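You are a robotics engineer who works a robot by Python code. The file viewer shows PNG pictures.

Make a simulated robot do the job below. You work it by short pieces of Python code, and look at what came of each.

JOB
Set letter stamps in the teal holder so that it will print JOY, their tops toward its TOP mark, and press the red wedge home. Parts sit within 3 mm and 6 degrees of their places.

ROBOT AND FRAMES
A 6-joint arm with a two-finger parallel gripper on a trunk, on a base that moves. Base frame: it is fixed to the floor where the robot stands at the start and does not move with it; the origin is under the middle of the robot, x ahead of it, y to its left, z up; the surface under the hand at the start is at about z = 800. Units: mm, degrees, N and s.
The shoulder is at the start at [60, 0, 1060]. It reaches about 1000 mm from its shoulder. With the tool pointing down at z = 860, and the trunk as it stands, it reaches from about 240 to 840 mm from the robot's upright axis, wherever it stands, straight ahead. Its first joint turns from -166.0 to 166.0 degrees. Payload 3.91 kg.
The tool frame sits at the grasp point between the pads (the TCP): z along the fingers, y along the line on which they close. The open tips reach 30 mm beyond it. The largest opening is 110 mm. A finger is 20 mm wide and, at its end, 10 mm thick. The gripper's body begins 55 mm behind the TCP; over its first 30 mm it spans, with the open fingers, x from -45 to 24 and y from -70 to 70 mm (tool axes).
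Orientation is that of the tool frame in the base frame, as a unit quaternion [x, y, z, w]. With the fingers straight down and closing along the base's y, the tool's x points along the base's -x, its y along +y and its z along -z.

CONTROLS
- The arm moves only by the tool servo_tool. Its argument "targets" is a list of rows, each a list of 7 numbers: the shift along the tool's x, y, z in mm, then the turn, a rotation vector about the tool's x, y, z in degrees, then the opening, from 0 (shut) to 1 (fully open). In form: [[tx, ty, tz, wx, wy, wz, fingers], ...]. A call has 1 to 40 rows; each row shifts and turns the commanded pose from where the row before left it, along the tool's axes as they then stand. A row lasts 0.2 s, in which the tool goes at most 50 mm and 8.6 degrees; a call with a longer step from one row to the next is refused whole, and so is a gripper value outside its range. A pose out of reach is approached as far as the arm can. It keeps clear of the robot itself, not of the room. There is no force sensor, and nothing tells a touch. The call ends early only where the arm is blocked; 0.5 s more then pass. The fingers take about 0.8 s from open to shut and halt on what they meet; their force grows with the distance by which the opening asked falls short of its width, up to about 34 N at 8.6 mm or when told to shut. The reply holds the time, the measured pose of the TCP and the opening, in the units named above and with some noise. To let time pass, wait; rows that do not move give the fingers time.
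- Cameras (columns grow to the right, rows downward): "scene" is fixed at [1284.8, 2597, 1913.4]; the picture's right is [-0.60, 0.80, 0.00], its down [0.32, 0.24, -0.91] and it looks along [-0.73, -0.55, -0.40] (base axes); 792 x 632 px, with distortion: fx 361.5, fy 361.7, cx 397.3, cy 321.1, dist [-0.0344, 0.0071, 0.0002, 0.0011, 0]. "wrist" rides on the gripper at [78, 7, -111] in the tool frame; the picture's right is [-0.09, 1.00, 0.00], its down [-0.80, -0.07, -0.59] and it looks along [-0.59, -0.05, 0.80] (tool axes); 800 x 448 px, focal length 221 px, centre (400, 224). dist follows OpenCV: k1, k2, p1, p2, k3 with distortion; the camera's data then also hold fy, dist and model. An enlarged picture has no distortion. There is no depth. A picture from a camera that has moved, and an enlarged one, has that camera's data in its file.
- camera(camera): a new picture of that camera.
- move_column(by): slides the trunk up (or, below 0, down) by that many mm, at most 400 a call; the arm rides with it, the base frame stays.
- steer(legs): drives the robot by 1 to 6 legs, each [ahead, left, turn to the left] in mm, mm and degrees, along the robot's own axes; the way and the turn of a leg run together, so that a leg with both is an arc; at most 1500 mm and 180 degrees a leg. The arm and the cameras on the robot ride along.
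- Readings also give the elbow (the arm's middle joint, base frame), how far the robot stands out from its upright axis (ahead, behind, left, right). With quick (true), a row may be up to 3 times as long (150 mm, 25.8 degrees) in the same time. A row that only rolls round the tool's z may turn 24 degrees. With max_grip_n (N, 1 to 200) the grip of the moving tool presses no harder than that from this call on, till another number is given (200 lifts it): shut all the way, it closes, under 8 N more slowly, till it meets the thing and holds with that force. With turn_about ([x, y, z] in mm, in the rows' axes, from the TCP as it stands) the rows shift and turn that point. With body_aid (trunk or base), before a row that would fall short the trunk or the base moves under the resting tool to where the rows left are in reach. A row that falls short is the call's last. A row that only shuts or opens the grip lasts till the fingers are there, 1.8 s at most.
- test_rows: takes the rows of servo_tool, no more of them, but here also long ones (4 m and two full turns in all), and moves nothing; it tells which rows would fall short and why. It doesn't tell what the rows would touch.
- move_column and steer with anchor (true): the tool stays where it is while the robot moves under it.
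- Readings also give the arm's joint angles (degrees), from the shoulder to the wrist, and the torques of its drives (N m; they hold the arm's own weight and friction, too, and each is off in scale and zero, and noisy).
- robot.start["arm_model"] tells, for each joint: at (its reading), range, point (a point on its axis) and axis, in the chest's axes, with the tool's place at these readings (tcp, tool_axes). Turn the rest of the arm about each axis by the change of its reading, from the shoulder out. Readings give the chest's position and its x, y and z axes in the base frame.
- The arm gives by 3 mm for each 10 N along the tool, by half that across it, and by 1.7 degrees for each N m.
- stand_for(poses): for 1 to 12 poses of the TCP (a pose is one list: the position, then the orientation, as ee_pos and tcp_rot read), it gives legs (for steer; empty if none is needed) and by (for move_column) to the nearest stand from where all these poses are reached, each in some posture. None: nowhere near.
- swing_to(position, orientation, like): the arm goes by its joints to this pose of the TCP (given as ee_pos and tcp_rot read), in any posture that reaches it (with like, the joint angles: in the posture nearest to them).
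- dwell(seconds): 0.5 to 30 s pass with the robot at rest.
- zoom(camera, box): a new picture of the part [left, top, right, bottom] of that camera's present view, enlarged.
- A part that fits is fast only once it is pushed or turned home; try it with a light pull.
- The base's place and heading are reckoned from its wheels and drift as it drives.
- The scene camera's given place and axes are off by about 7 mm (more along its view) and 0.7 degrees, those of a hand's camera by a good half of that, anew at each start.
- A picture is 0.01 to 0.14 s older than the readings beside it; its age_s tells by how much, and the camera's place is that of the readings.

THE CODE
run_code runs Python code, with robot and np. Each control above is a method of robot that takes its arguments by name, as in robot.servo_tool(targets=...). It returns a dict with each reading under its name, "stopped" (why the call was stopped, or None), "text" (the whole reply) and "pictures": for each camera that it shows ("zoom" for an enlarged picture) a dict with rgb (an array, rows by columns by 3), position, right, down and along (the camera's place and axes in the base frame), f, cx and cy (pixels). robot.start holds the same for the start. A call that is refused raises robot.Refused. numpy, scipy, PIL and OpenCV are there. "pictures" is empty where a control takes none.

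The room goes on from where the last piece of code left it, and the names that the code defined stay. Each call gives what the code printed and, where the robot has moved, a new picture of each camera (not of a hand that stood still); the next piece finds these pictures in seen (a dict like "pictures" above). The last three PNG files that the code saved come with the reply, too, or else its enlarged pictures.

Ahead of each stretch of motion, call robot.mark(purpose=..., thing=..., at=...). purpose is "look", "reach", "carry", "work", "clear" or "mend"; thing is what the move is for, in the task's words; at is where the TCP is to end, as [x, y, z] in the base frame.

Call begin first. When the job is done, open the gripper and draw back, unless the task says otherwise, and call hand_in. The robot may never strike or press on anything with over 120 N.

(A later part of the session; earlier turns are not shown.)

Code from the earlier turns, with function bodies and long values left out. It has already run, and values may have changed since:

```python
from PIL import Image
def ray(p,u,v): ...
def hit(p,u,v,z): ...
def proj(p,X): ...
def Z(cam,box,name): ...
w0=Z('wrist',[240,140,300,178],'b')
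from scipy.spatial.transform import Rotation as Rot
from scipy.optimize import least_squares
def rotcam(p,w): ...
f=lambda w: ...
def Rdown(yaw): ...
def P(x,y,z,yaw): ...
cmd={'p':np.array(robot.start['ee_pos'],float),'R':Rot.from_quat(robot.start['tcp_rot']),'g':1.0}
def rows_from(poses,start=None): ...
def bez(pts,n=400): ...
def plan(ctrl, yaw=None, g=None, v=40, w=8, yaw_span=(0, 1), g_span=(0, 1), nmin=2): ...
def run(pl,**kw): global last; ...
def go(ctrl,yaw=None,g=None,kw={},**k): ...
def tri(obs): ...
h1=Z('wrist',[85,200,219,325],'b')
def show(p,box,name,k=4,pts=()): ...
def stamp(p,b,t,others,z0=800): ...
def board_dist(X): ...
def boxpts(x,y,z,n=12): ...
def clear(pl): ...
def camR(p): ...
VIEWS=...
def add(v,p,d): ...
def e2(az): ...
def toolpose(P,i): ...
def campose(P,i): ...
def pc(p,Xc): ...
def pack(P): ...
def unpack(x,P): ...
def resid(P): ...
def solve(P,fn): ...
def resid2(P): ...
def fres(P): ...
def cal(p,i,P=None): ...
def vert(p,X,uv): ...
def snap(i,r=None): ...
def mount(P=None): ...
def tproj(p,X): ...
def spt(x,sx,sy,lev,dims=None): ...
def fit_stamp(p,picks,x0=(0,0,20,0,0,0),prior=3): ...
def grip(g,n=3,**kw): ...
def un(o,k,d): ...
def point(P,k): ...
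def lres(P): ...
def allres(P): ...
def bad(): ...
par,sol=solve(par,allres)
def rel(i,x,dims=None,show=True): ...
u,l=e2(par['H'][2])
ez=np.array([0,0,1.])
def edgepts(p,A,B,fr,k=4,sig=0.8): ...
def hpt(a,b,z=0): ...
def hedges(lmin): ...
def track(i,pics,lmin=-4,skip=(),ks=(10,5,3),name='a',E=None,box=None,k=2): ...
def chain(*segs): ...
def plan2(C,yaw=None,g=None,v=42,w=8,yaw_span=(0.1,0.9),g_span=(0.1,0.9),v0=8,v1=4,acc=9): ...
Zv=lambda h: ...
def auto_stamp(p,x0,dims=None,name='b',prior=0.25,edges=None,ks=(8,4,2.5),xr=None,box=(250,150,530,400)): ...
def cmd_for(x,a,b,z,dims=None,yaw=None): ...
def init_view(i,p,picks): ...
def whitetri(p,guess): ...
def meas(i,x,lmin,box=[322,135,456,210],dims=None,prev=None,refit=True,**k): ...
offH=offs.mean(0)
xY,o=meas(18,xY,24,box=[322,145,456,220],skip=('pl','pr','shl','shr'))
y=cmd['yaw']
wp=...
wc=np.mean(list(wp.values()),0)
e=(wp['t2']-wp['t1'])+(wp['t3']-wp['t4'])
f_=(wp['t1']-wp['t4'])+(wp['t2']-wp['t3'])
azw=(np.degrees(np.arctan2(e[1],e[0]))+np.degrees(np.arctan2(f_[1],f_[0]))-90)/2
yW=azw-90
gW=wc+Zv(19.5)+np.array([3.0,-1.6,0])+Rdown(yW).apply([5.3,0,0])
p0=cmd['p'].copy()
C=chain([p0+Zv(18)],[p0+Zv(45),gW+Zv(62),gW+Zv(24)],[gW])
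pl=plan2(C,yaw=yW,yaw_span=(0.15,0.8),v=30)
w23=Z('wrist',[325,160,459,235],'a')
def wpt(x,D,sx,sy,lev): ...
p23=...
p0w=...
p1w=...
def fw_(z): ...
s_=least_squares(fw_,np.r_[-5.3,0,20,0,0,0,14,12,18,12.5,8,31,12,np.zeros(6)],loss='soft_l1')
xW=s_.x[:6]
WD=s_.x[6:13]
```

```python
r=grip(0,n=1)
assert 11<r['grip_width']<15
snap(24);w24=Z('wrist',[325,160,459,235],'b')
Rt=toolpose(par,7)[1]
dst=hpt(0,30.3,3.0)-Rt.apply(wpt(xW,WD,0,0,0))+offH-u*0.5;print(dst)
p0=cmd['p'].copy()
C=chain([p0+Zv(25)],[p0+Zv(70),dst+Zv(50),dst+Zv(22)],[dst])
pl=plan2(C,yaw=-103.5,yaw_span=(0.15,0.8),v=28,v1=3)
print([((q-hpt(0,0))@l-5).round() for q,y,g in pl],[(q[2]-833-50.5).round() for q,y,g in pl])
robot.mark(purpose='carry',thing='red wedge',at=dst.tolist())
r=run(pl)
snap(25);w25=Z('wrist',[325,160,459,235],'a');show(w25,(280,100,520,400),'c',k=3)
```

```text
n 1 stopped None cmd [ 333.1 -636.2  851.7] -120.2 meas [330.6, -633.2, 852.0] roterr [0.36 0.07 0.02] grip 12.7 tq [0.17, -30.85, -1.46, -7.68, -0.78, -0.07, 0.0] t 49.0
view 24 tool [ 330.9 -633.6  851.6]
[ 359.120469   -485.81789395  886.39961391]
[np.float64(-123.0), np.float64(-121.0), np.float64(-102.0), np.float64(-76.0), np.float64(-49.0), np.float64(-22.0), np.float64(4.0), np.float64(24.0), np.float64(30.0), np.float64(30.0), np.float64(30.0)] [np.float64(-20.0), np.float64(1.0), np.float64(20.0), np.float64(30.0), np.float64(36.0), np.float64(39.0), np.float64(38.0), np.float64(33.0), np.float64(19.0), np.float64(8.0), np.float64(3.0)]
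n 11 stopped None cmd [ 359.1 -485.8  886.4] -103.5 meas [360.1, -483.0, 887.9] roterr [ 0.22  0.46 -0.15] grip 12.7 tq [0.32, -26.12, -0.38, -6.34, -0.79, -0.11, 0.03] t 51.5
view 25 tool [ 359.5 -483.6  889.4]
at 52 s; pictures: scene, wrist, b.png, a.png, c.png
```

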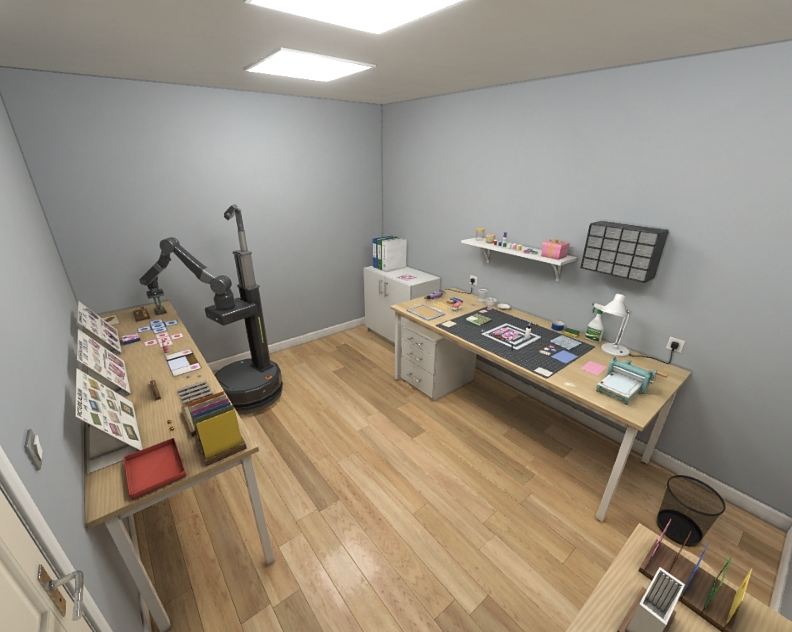

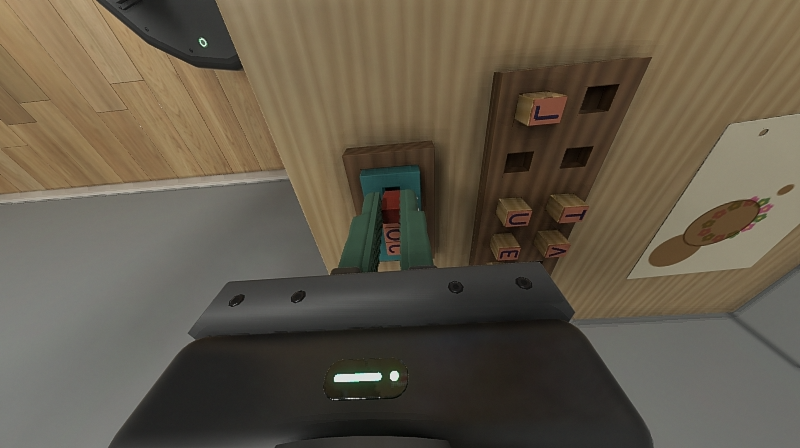

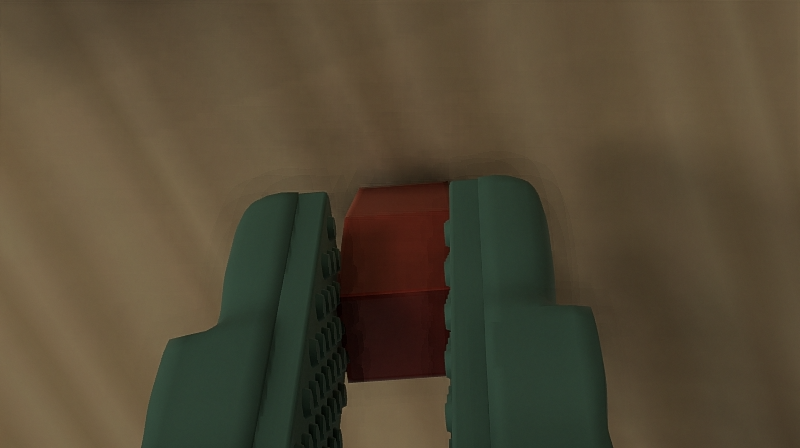

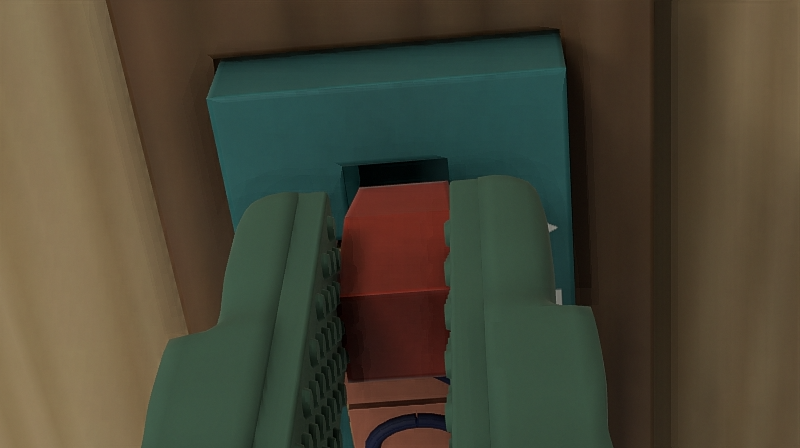

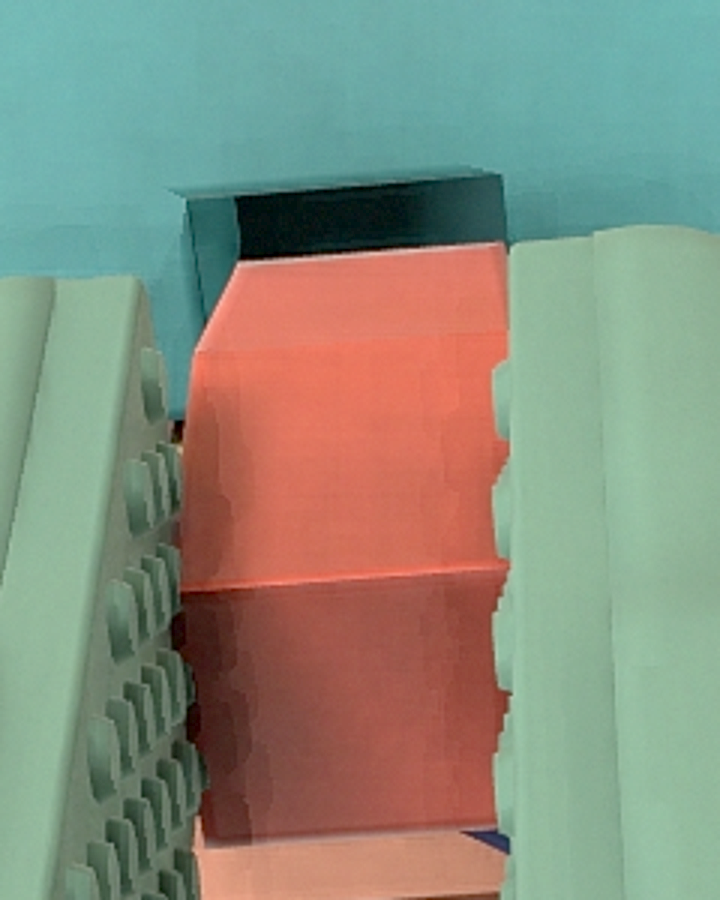

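```python
def fitw(p,picks,lines,x0):
    def f(x):
        r=[tproj(p,wpt(x,WD,*k))-uv for k,uv in picks.items()]
        for a,b,uv in lines:
            A=tproj(p,wpt(x,WD,*a));B=tproj(p,wpt(x,WD,*b));d=(B-A)/np.linalg.norm(B-A);r.append([d[0]*(uv-A)[1]-d[1]*(uv-A)[0]])
        return np.concatenate(r+[(x-x0)/[.5,.5,.4,.3,.4,.4]])
    s_=least_squares(f,x0);print('wedge',s_.x.round(2),np.abs(s_.fun).max().round(1));return s_.x
xW2=fitw(w25,{(1,-1,0):(359,188),(1,1,0):(447.5,180.7),(1,-1,1):(345.7,217.3)},[((1,-1,2),(1,1,2),np.array(q)) for q in[(342,297),(448,289.3)]]+[((-1,-1,2),(-1,1,2),np.array(q)) for q in[(349,382),(445,376.5)]],xW)
init_view(25,w25,{('Hw',-1,1):(342.5,165.7),('Hw',1,1):(446.8,158),('Hc',-1,1):(207,97),('Hc',1,1):(566,67)})
def hedges2():
    w,b2=par['Hw'];ca,cb=par['Hc']
    return {'se':((-w+2.5,b2),(w-1,b2)),'sl':((-w,b2-.7),(-w,b2-4)),'ol':((-ca,cb-2),(-ca,33)),'or':((ca,cb-2),(ca,22))}
track(25,[w25],E=hedges2(),ks=(4,3),box=(180,20,600,300))
def relw(i,x):
    t,R=toolpose(par,i);B=np.stack([u,l,ez])
    for k in [(1,-1,0),(1,1,0),(0,0,0),(1,-1,1),(1,1,1),(0,0,1),(0,0,2)]:print(k,(B@(t+R.apply(wpt(x,WD,*k))-hpt(0,0))).round(2))
relw(25,xW2)
```

```text
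wedge [-5.18  0.15 20.05 -0.06  0.07  0.44] 1.4
init [-1.39  0.22 -0.26  0.    0.01  0.01] 1.4
v [-1.53 -0.16 -1.19 -0.    0.   -0.01] {'se': (0.1, 5), 'sl': (0.5, 2), 'ol': (-0.0, 6), 'or': (-0.0, 11)}
(1, -1, 0) [-4.84 35.32  4.63]
(1, 1, 0) [ 7.37 35.23  4.54]
(0, 0, 0) [ 1.24 31.32  4.57]
(1, -1, 1) [-5.59 37.33 16.22]
(1, 1, 1) [ 8.32 37.23 16.12]
(0, 0, 1) [ 1.32 31.29 16.16]
(0, 0, 2) [ 1.46 31.25 35.  ]
at 52 s; pictures: a.png
```

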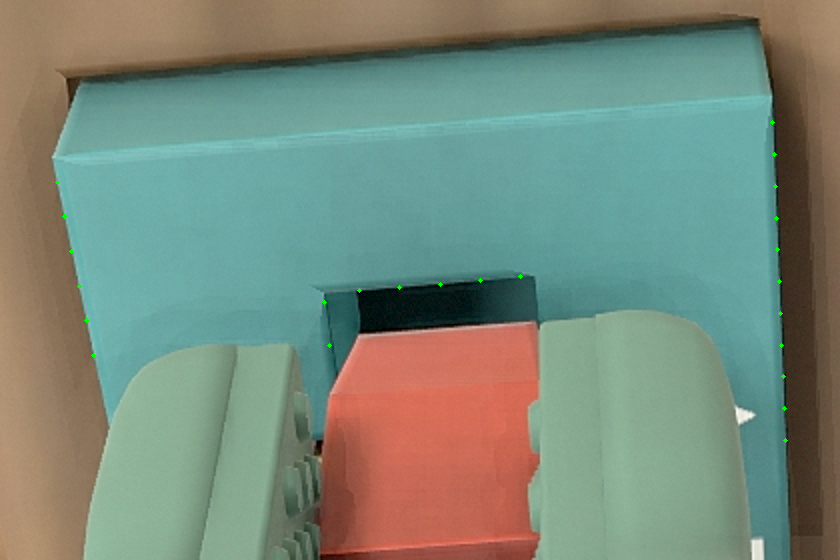

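```python
p0=cmd['p'].copy();y=cmd['yaw']+0.35;d=-u*1.05-l*1.3
r=run([(p0+d*0.8-ez*1,y,0),(p0+d-ez*3,y,0),(p0+d-ez*6.5,y,0),(p0+d-ez*10.5,y,0),(p0+d-ez*13,y,0)])
def measw(i):
    snap(i);w=Z('wrist',[325,160,459,235],'b');VIEWS[i]['w']=w;par['v%d'%i]=np.array([-1,-.2,-.5,0,0,0.]);return w
w26=measw(26);show(w26,(280,130,520,400),'c',k=3)
```

```text
n 5 stopped None cmd [ 357.8 -486.8  873.4] -103.2 meas [356.8, -485.1, 873.3] roterr [-0.23  0.11  0.24] grip 12.7 tq [1.13, -25.17, -0.74, -5.68, -0.72, 0.03, -0.08] t 52.8
view 26 tool [ 356.4 -484.3  874.3]
at 53 s; pictures: scene, wrist, b.png, c.png
```

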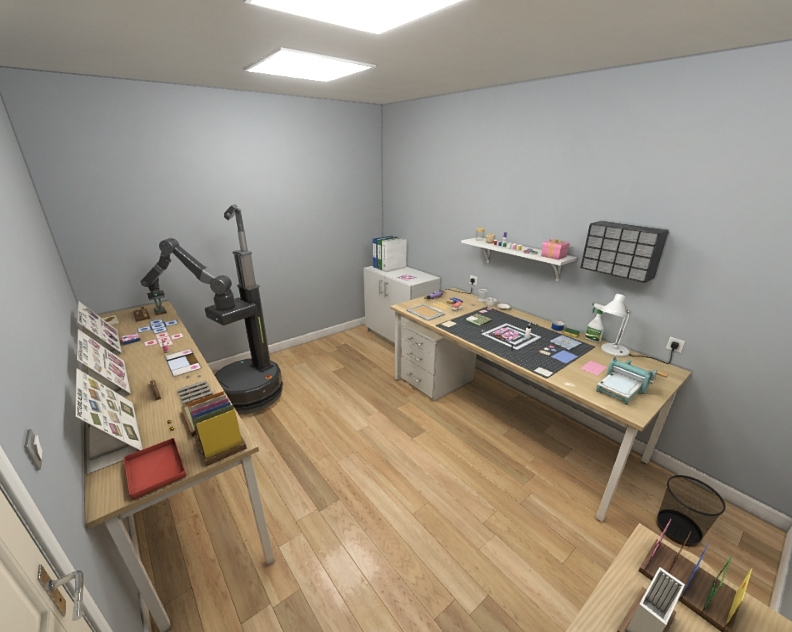

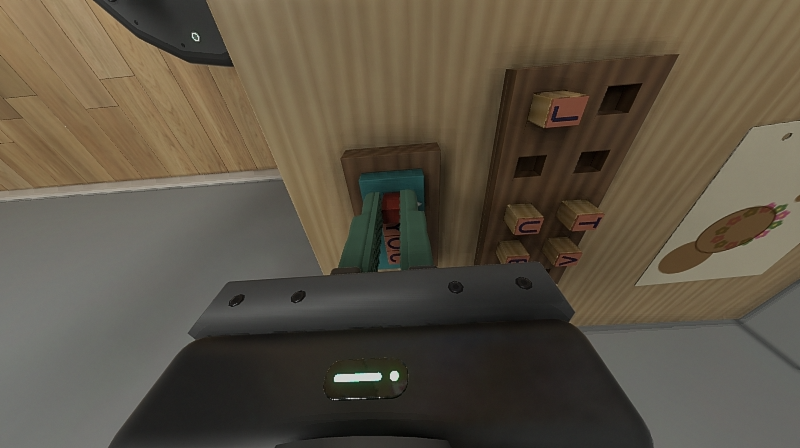

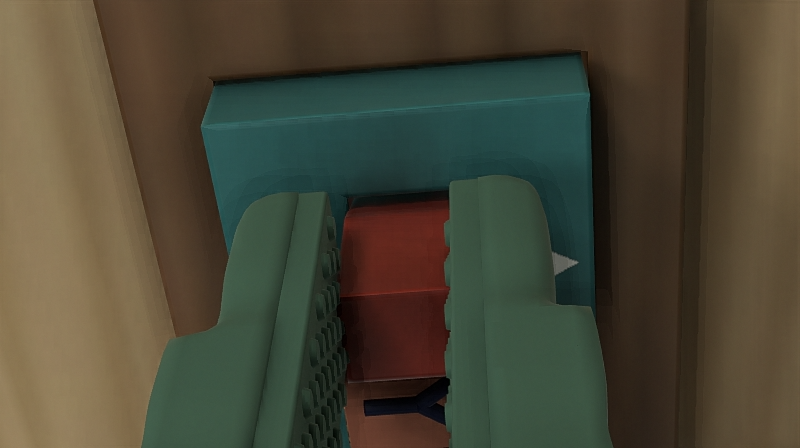

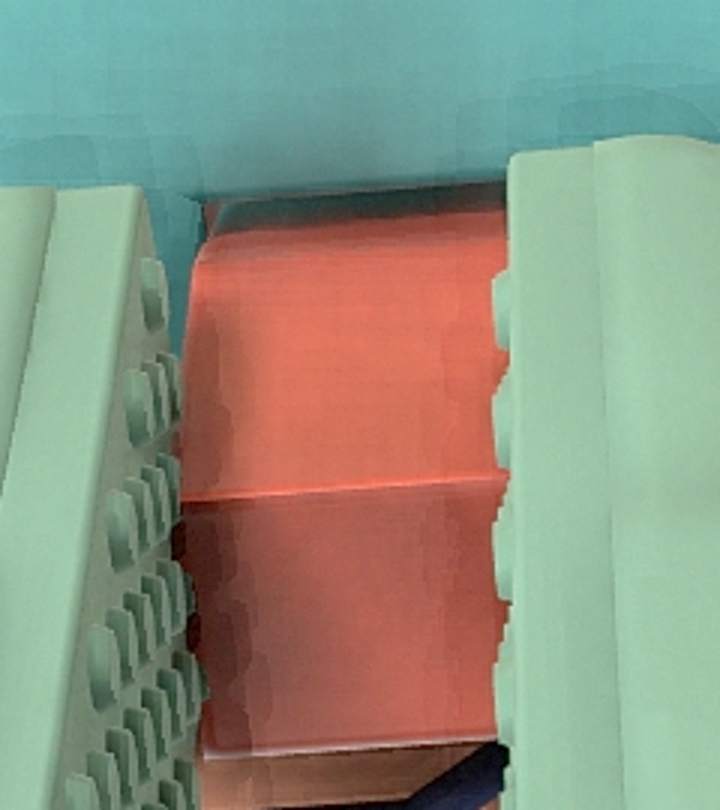

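```python
def hedges3():
    w,b2=par['Hw'];ca,cb=par['Hc']
    return {'se':((-w+2.5,b2),(w-3,b2)),'ol':((-ca,cb-2),(-ca,36)),'or':((ca,cb-2),(ca,24))}
init_view(26,w26,{('Hw',-1,1):(347.7,197.7),('Hc',-1,1):(201.5,125),('Hc',1,1):(590,92.5)})
track(26,[w26],E=hedges3(),ks=(3,2.5),box=(180,20,620,320));relw(26,xW2)
```

```text
init [-1.14 -0.85  0.48 -0.01 -0.02 -0.06] 1.1
v [-1.23 -1.21 -0.26 -0.    0.   -0.22] {'se': (0.0, 5), 'ol': (0.0, 5), 'or': (-0.0, 11)}
(1, -1, 0) [-6.74 32.66 -9.55]
(1, 1, 0) [ 5.47 32.64 -9.54]
(0, 0, 0) [-0.64 28.7  -9.53]
(1, -1, 1) [-7.6  34.73  2.02]
(1, 1, 1) [ 6.31 34.71  2.04]
(0, 0, 1) [-0.65 28.73  2.05]
(0, 0, 2) [-0.68 28.78 20.89]
at 53 s; pictures: a.png
```

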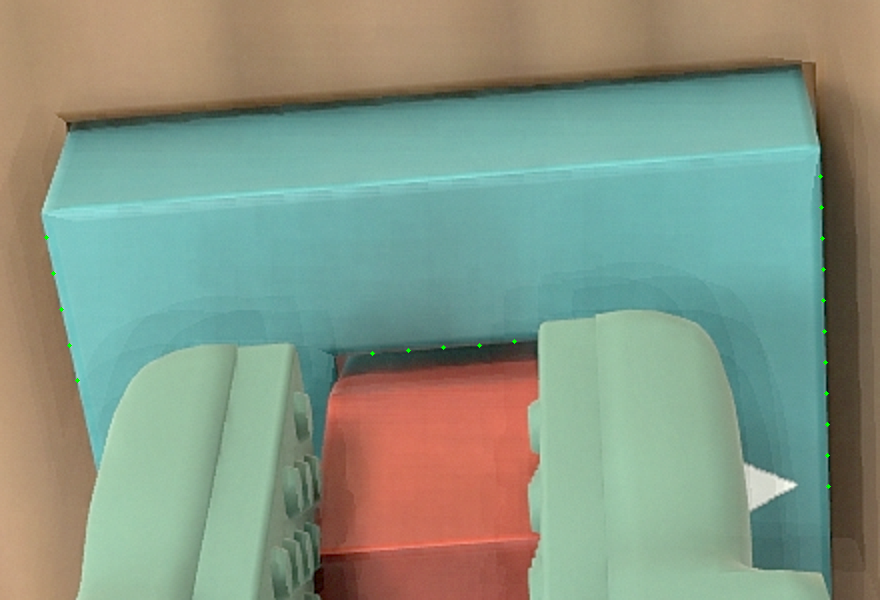

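```python
p0=cmd['p'].copy();y=cmd['yaw'];d=u*0.4+l*0.5
robot.mark(purpose='work',thing='red wedge',at=(p0+d-ez*7.6).tolist())
r=run([(p0+d-ez*1.5,y,0),(p0+d-ez*4,y,0),(p0+d-ez*6.5,y,0),(p0+d-ez*9,y,0),(p0+d-ez*11.5,y,0)])
w27=measw(27);show(w27,(280,130,520,400),'c',k=3)
k27=Z('wrist',[325,185,459,275],'a')
```

```text
n 5 stopped None cmd [ 358.3 -486.4  861.9] -103.2 meas [357.1, -484.1, 865.4] roterr [ 0.16 -0.02  0.17] grip 12.7 tq [2.3, -21.16, -0.4, -4.43, -0.77, -0.31, -0.03] t 54.1
view 27 tool [ 356.4 -484.4  865.5]
at 54 s; pictures: scene, wrist, b.png, c.png, a.png
```

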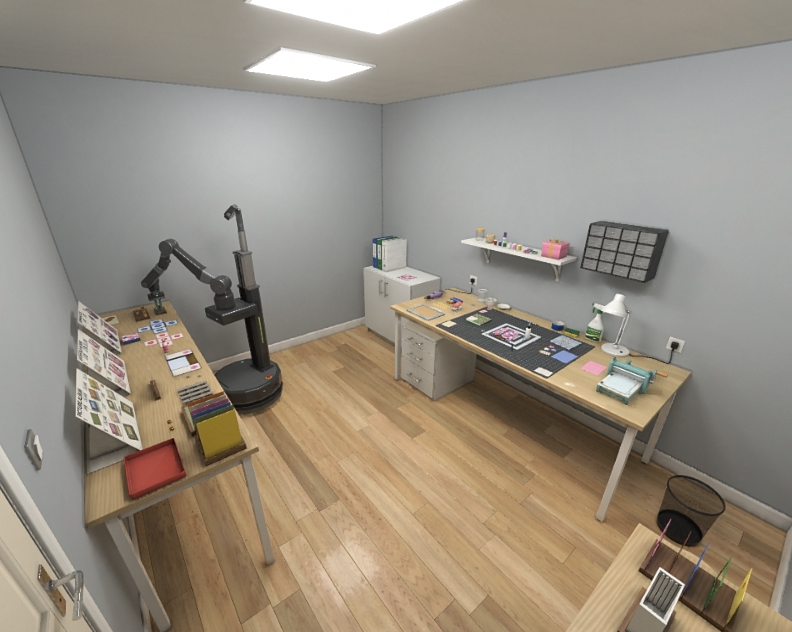

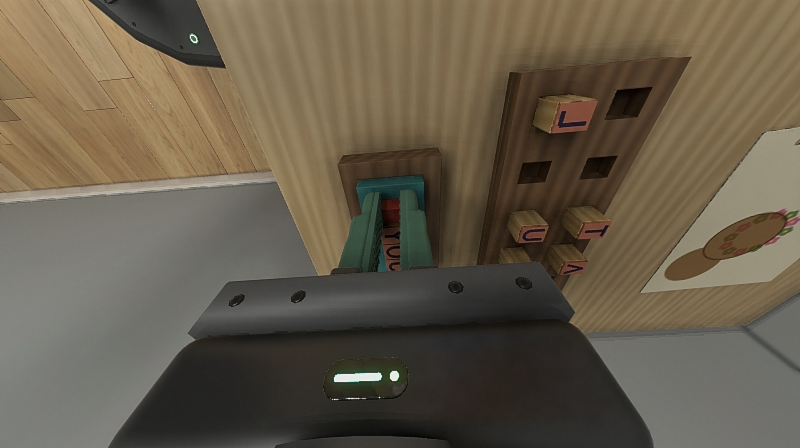

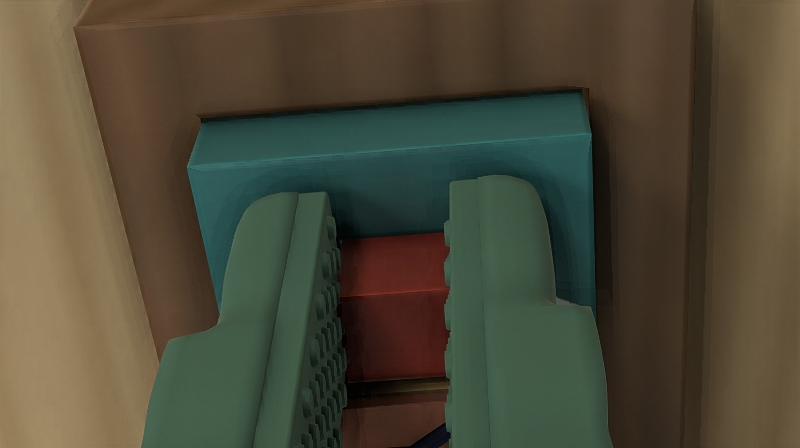

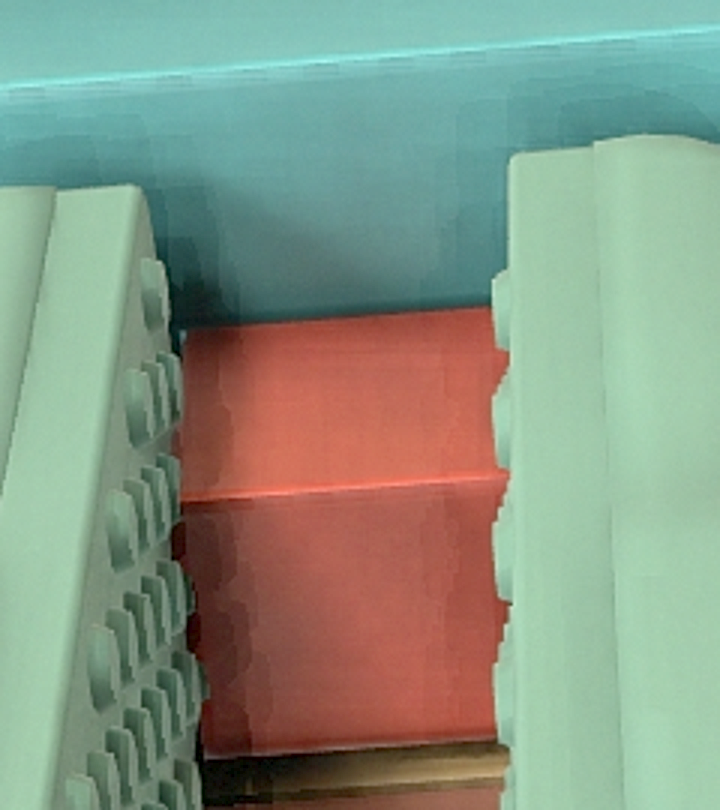

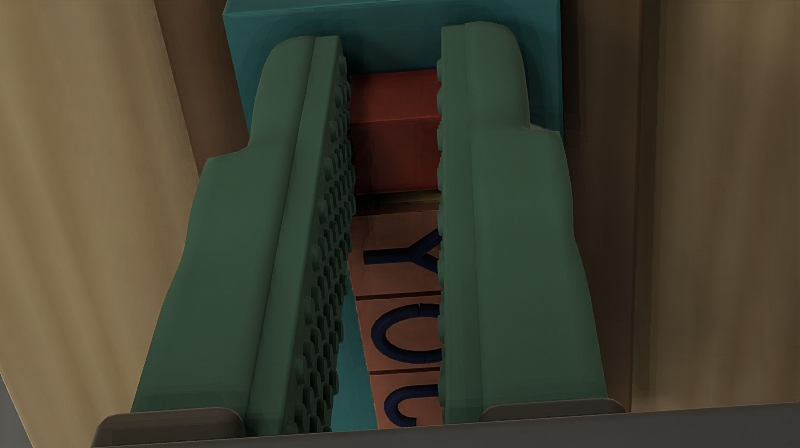

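```python
init_view(27,w27,{('Hc',-1,1):(187.5,166.5),('Hc',1,1):(591.5,132.5)})
E=hedges3();E['ol']=((-par['Hc'][0],46),(-par['Hc'][0],30));E['or']=((par['Hc'][0],46),(par['Hc'][0],27))
track(27,[w27],E=E,ks=(4,2.5),box=(170,60,620,360));relw(27,xW2)
```

```text
init [-0.21 -0.11  0.46 -0.01 -0.05 -0.1 ] 1.5
v [-0.28 -0.47 -0.01 -0.   -0.   -0.07] {'se': (0.0, 5), 'ol': (0.0, 8), 'or': (0.0, 9)}
(1, -1, 0) [ -6.14  33.8  -18.15]
(1, 1, 0) [  6.07  33.81 -18.16]
(0, 0, 0) [ -0.03  29.85 -18.17]
(1, -1, 1) [-6.98 35.8  -6.56]
(1, 1, 1) [ 6.94 35.81 -6.58]
(0, 0, 1) [-1.000e-02  2.982e+01 -6.590e+00]
(0, 0, 2) [1.000e-02 2.976e+01 1.225e+01]
at 54 s; pictures: a.png
```

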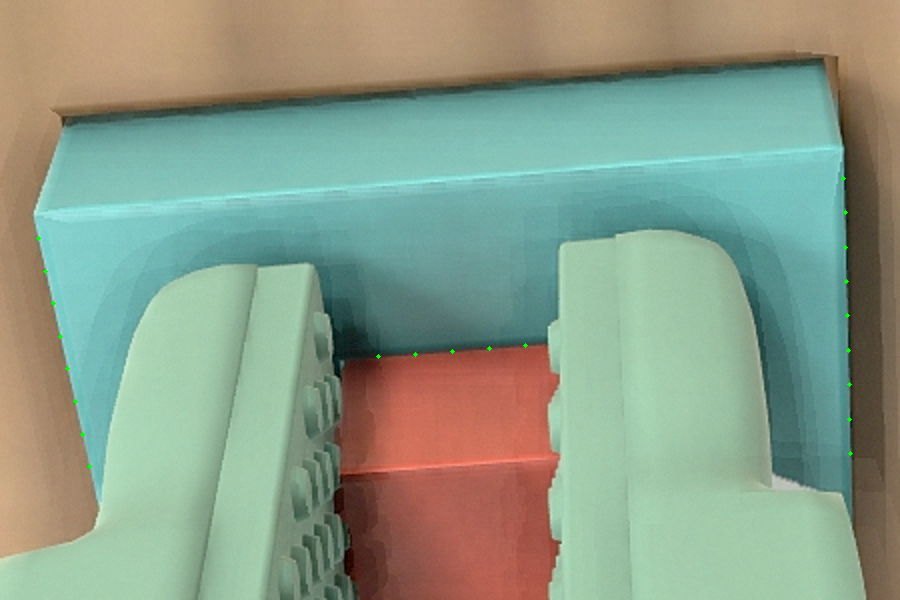

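```python
p0=cmd['p'].copy();y=cmd['yaw']
r=run([(p0-ez*2,y,0),(p0-ez*4,y,0),(p0-ez*5.5,y,0)])
w28=measw(28);show(w28,(280,130,520,440),'c',k=3)
par['v28']=par['v27'].copy()
t27,R27=toolpose(par,27);t28,R28=toolpose(par,28);par['v28'][:3]+=t27-t28
track(28,[w28],E=E,ks=(8,4,2.5),box=(170,60,620,360));relw(28,xW2)
```

```text
n 3 stopped None cmd [ 358.3 -486.4  856.4] -103.2 meas [357.2, -484.2, 865.3] roterr [0.25 0.05 0.17] grip 12.7 tq [1.29, -14.96, -0.5, -3.82, -0.26, -1.15, -0.01] t 54.8
view 28 tool [ 356.5 -484.4  865.3]
v [-0.28 -0.51  0.14 -0.   -0.   -0.06] {'se': (0.0, 5), 'ol': (0.0, 8), 'or': (-0.1, 9)}
(1, -1, 0) [ -6.14  33.78 -18.15]
(1, 1, 0) [  6.07  33.79 -18.18]
(0, 0, 0) [ -0.03  29.83 -18.18]
(1, -1, 1) [-6.96 35.78 -6.56]
(1, 1, 1) [ 6.96 35.79 -6.6 ]
(0, 0, 1) [ 1.00e-02  2.98e+01 -6.60e+00]
(0, 0, 2) [ 0.06 29.74 12.25]
at 55 s; pictures: scene, wrist, b.png, c.png, a.png
```

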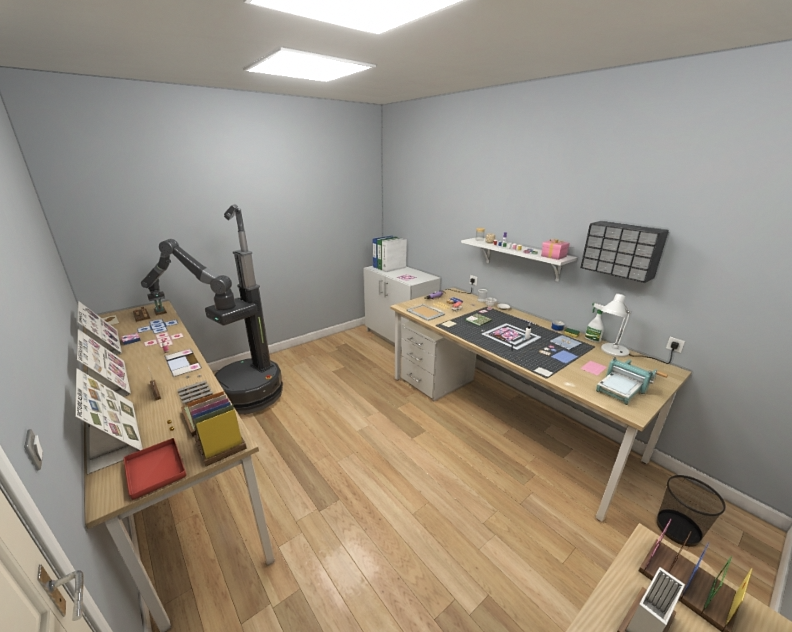

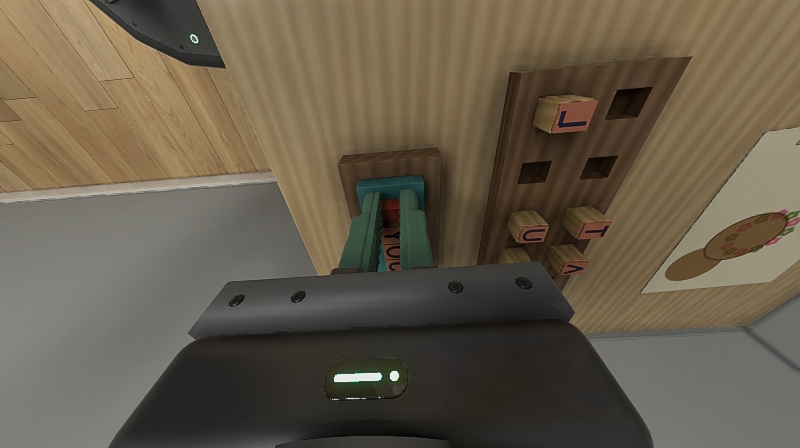

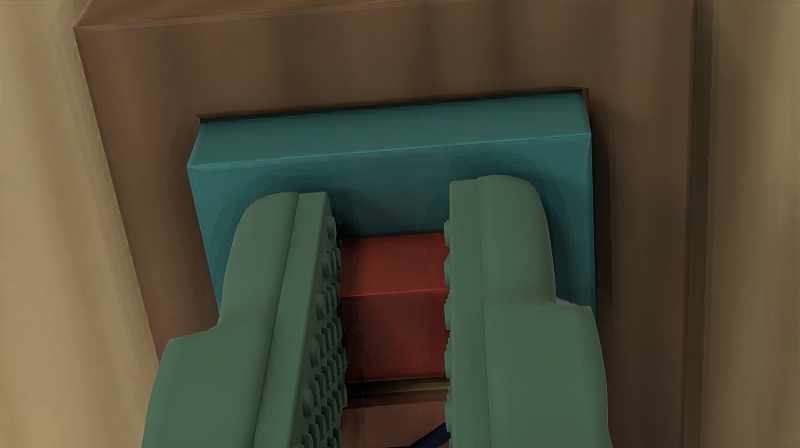

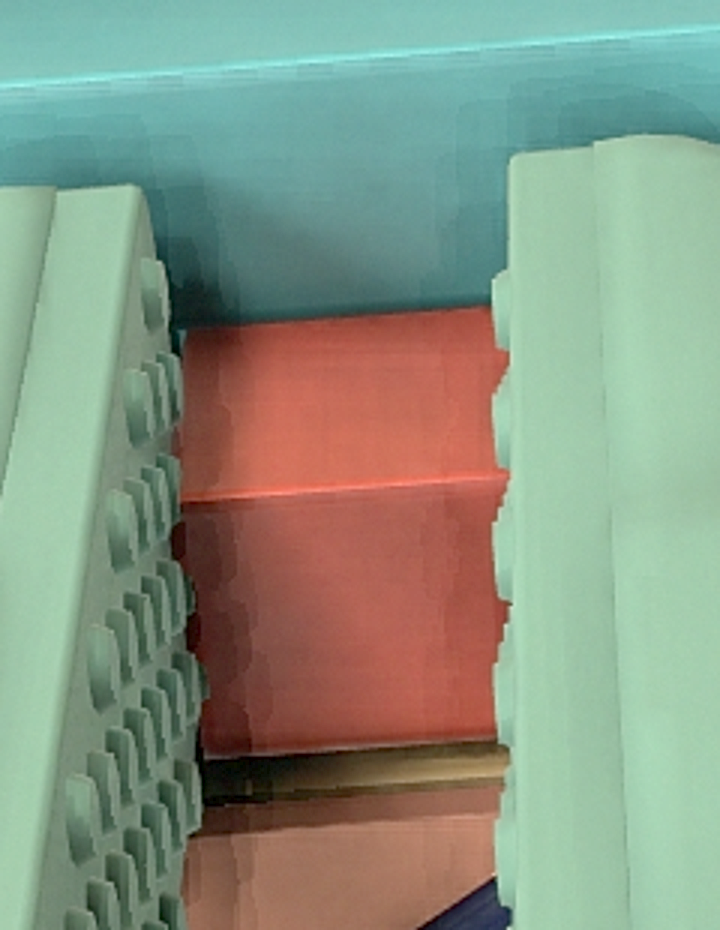

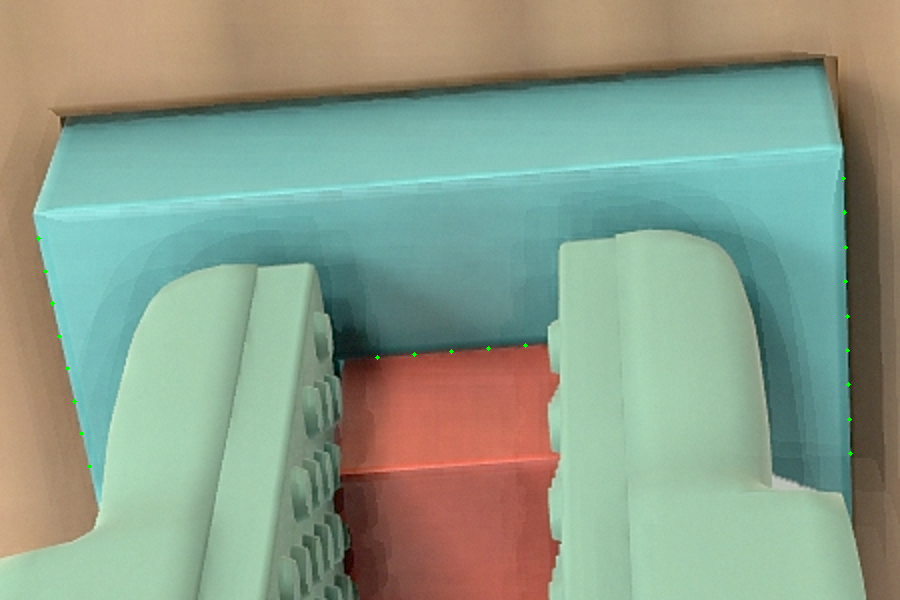

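```python
p0=cmd['p'].copy();y=cmd['yaw']
robot.mark(purpose='work',thing='red wedge',at=(p0+ez*10.4).tolist())
r=run([(p0+ez*3,y,0),(p0+ez*6.5,y,0),(p0+ez*9,y,0),(p0+ez*10.4,y,0)])
w29=measw(29);show(w29,(280,130,520,440),'c',k=3)
par['v29']=par['v28'].copy()
track(29,[w29],E=E,ks=(10,6,2.5),box=(170,60,620,360));relw(29,xW2)
```

```text
n 4 stopped None cmd [ 358.3 -486.4  866.8] -103.2 meas [357.0, -484.5, 865.5] roterr [ 0.23 -0.11  0.08] grip 12.7 tq [1.85, -27.43, -0.66, -7.17, -1.12, -0.19, -0.06] t 55.9
view 29 tool [ 356.9 -484.4  867.3]
v [-0.87 -0.51 -1.79 -0.    0.   -0.06] {'se': (0.0, 5), 'ol': (0.0, 8), 'or': (0.0, 9)}
(1, -1, 0) [ -6.04  33.94 -18.09]
(1, 1, 0) [  6.17  33.95 -18.07]
(0, 0, 0) [  0.07  29.99 -18.11]
(1, -1, 1) [-6.92 35.89 -6.5 ]
(1, 1, 1) [ 7.   35.9  -6.47]
(0, 0, 1) [ 0.05 29.9  -6.53]
(0, 0, 2) [1.000e-02 2.976e+01 1.231e+01]
at 56 s; pictures: scene, wrist, b.png, c.png, a.png
```

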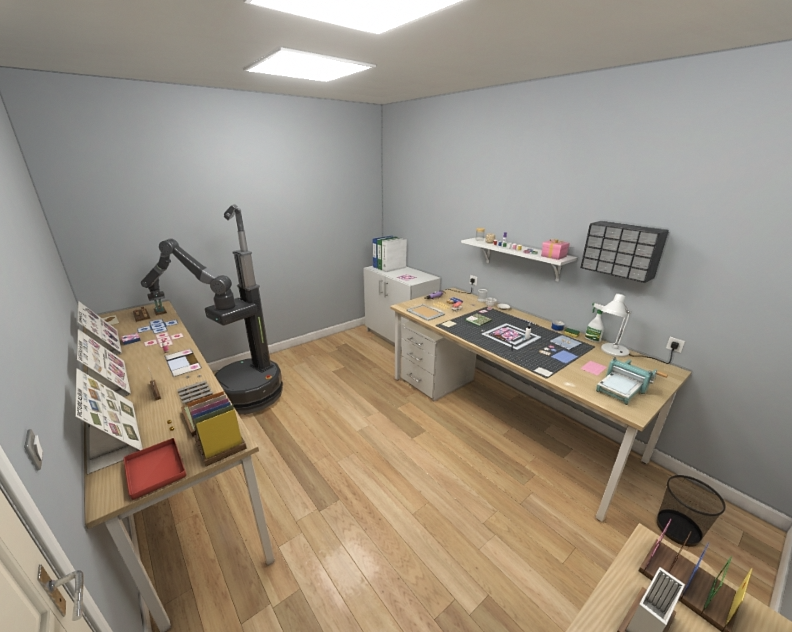

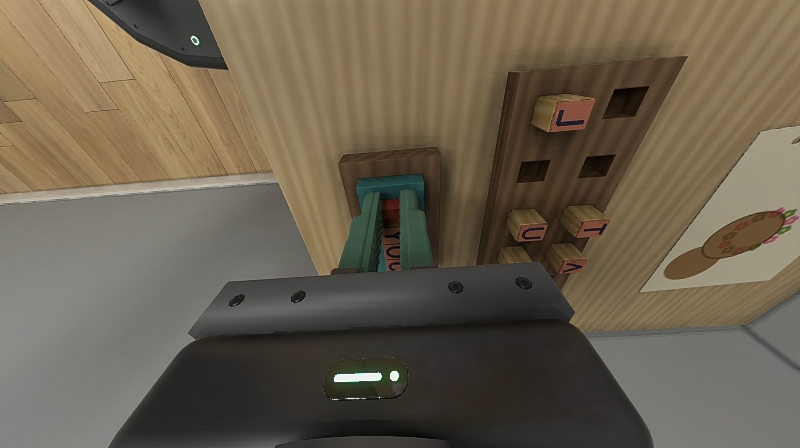

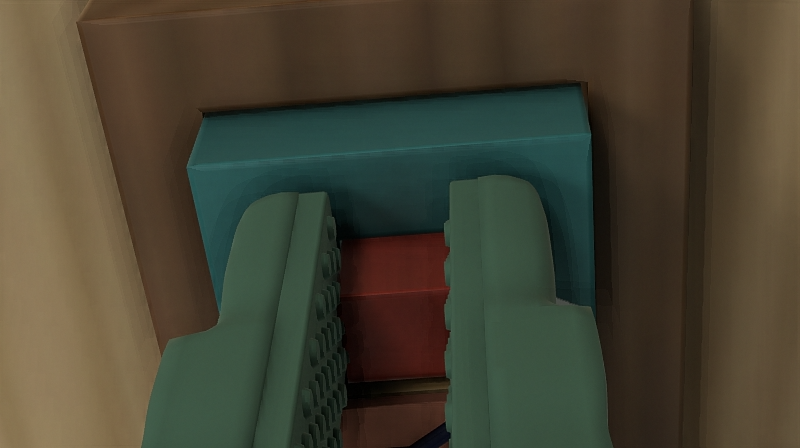

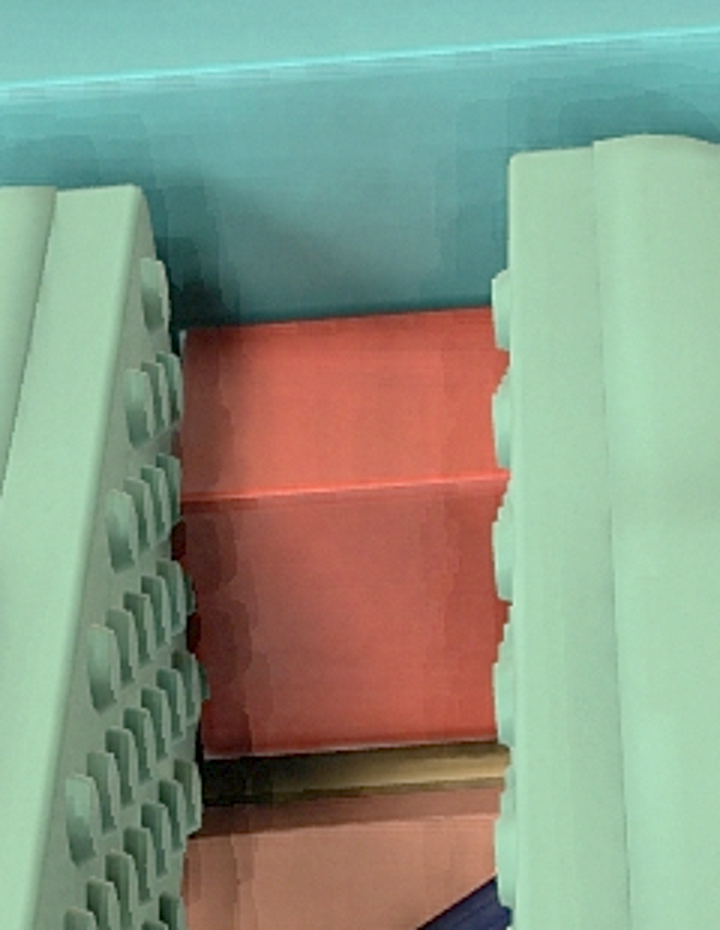

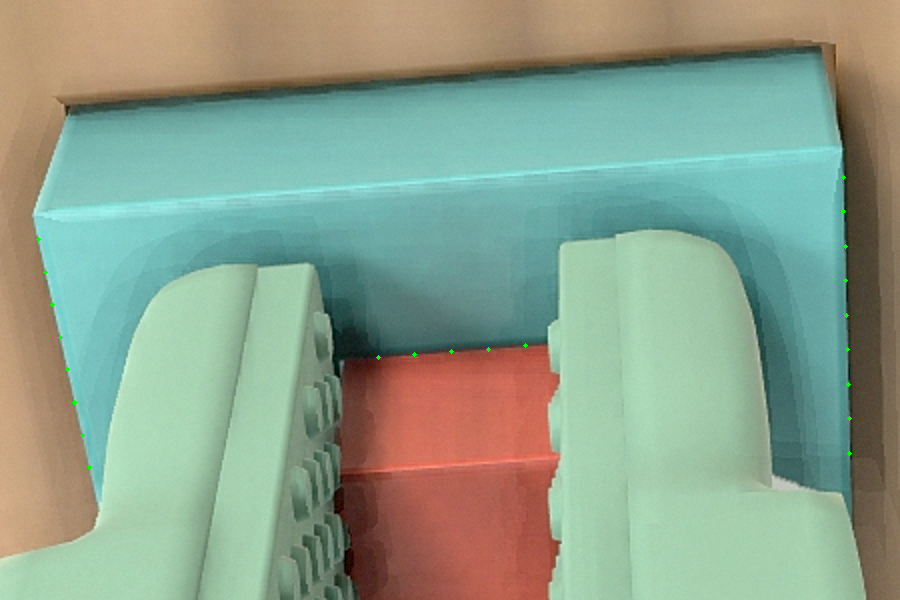

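```python
p0=cmd['p'].copy();y=cmd['yaw']
robot.mark(purpose='clear',thing='red wedge',at=(p0+ez*110+l*10).tolist())
r=run([(p0-ez*1.5,y,0),(p0-ez*2.7,y,0),(p0-ez*2.7,y,45/110)])
p0=cmd['p'].copy()
C=chain([p0+Zv(25)],[p0+Zv(70),p0+Zv(110)+l*10])
r=run(plan2(C,g=1.0,g_span=(0.3,1.0),v0=5))
snap(30)
f30=Z('wrist',[335,110,469,200],'a')
sf=Z('scene',[130,295,175,331],'b')
Image.fromarray(np.rot90(f30['rgb'])[:,::-1]).save('c.png')
```

```text
n 3 stopped None cmd [ 358.3 -486.4  864.1] -103.2 meas [356.7, -485.4, 864.7] roterr [ 0.16 -0.02  0.08] grip 44.9 tq [-0.19, -26.27, -0.29, -5.92, -0.64, -0.06, 0.0] t 57.2
n 7 stopped None cmd [ 360.6 -476.7  974.1] -103.2 meas [359.3, -476.0, 975.3] roterr [ 0.16 -0.02  0.24] grip 109.7 tq [0.55, -23.3, -1.19, -7.41, -0.76, 0.04, -0.09] t 59.1
view 30 tool [ 358.3 -475.4  974.6]
at 59 s; pictures: scene, wrist, a.png, b.png, c.png
```

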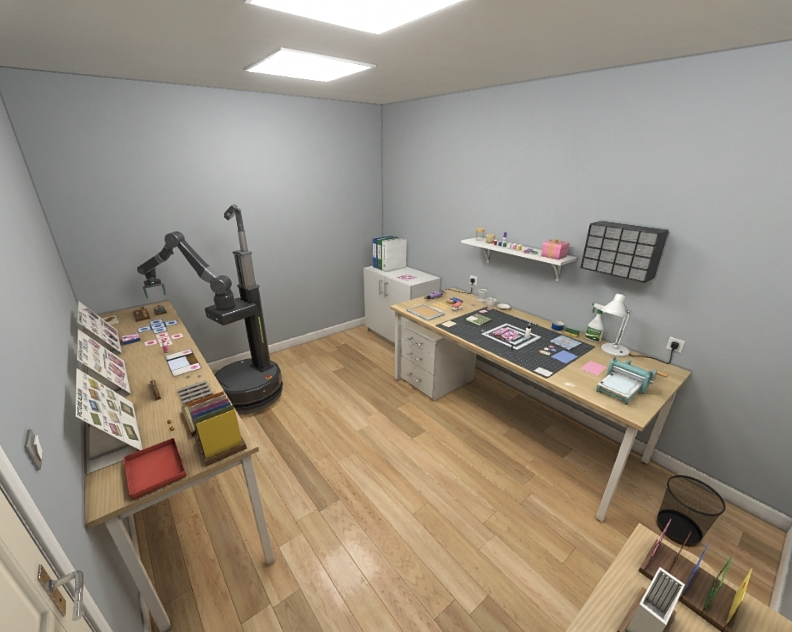

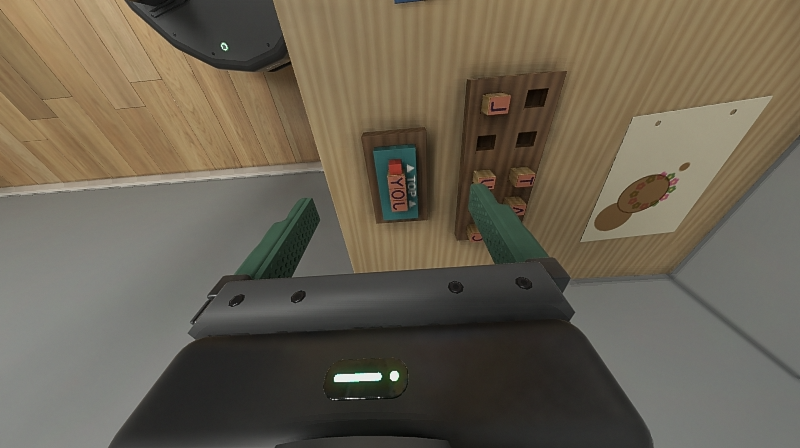

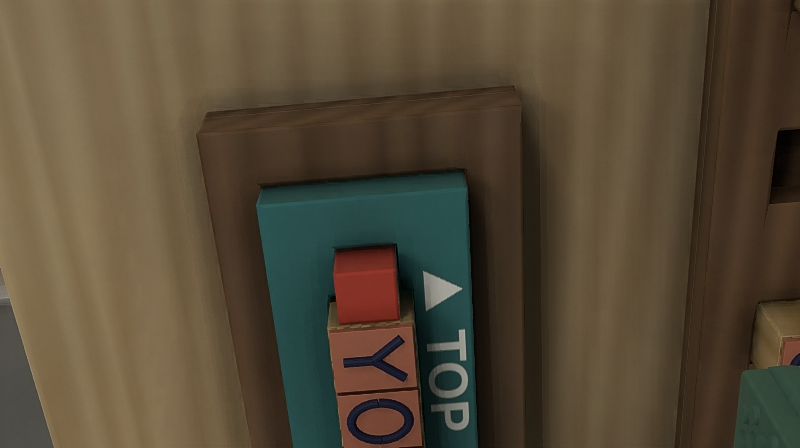

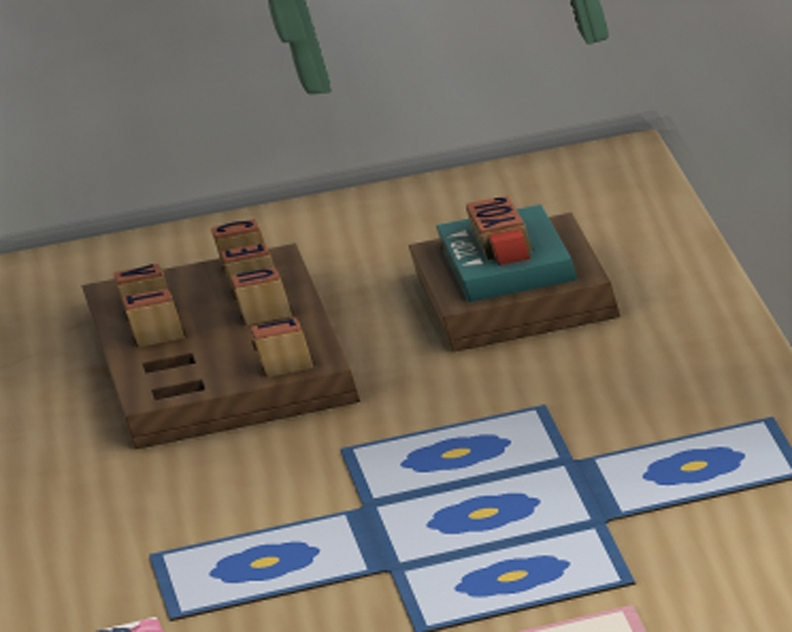

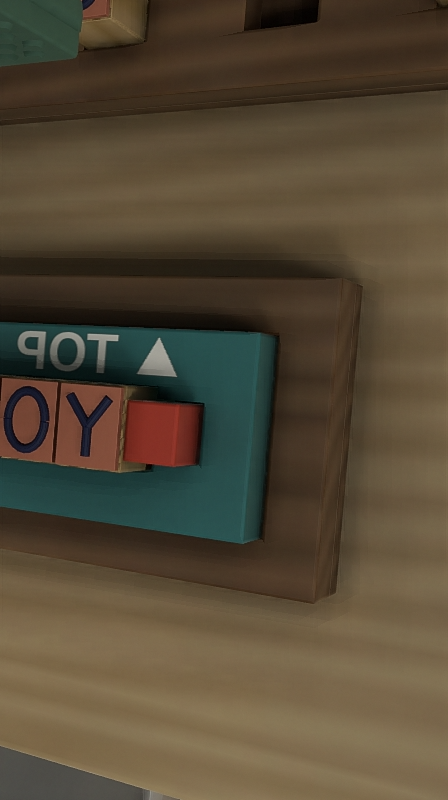

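```python
f31=Z('wrist',[330,140,464,228],'a')
Image.fromarray(np.rot90(f31['rgb'])[200:600,::-1]).resize((896,800)).save('c.png')
sf=Z('scene',[70,280,190,376],'b')
```

```text
at 59 s; pictures: a.png, c.png, b.png
```

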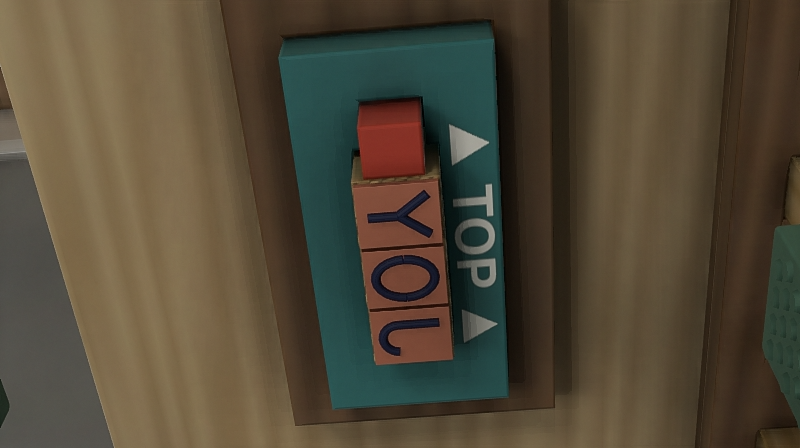

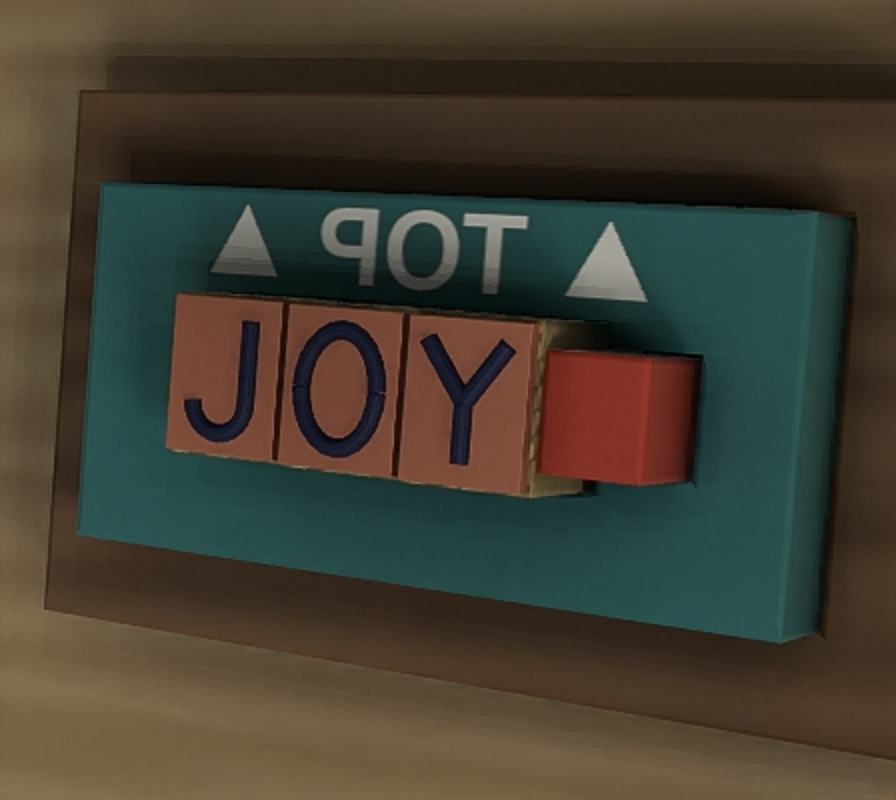

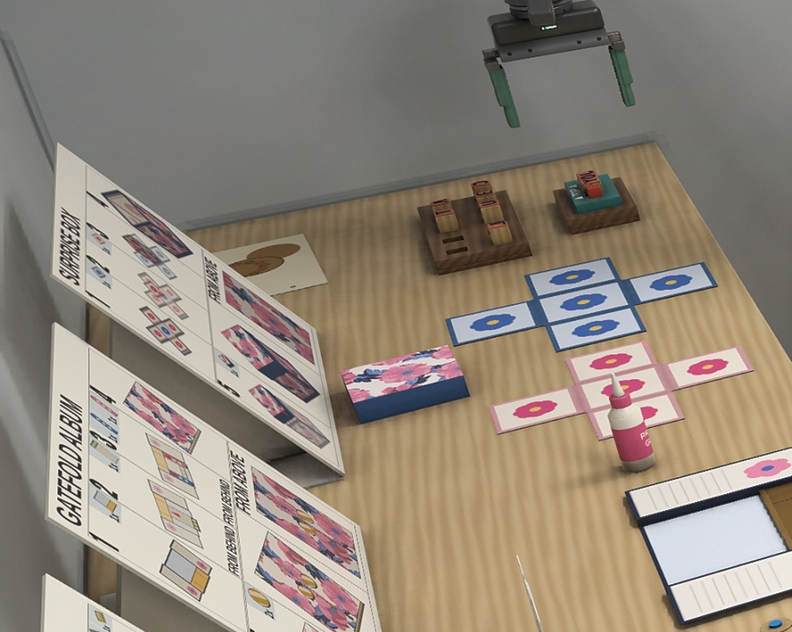

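Request:
hand_in()

```text
Handed in.
```

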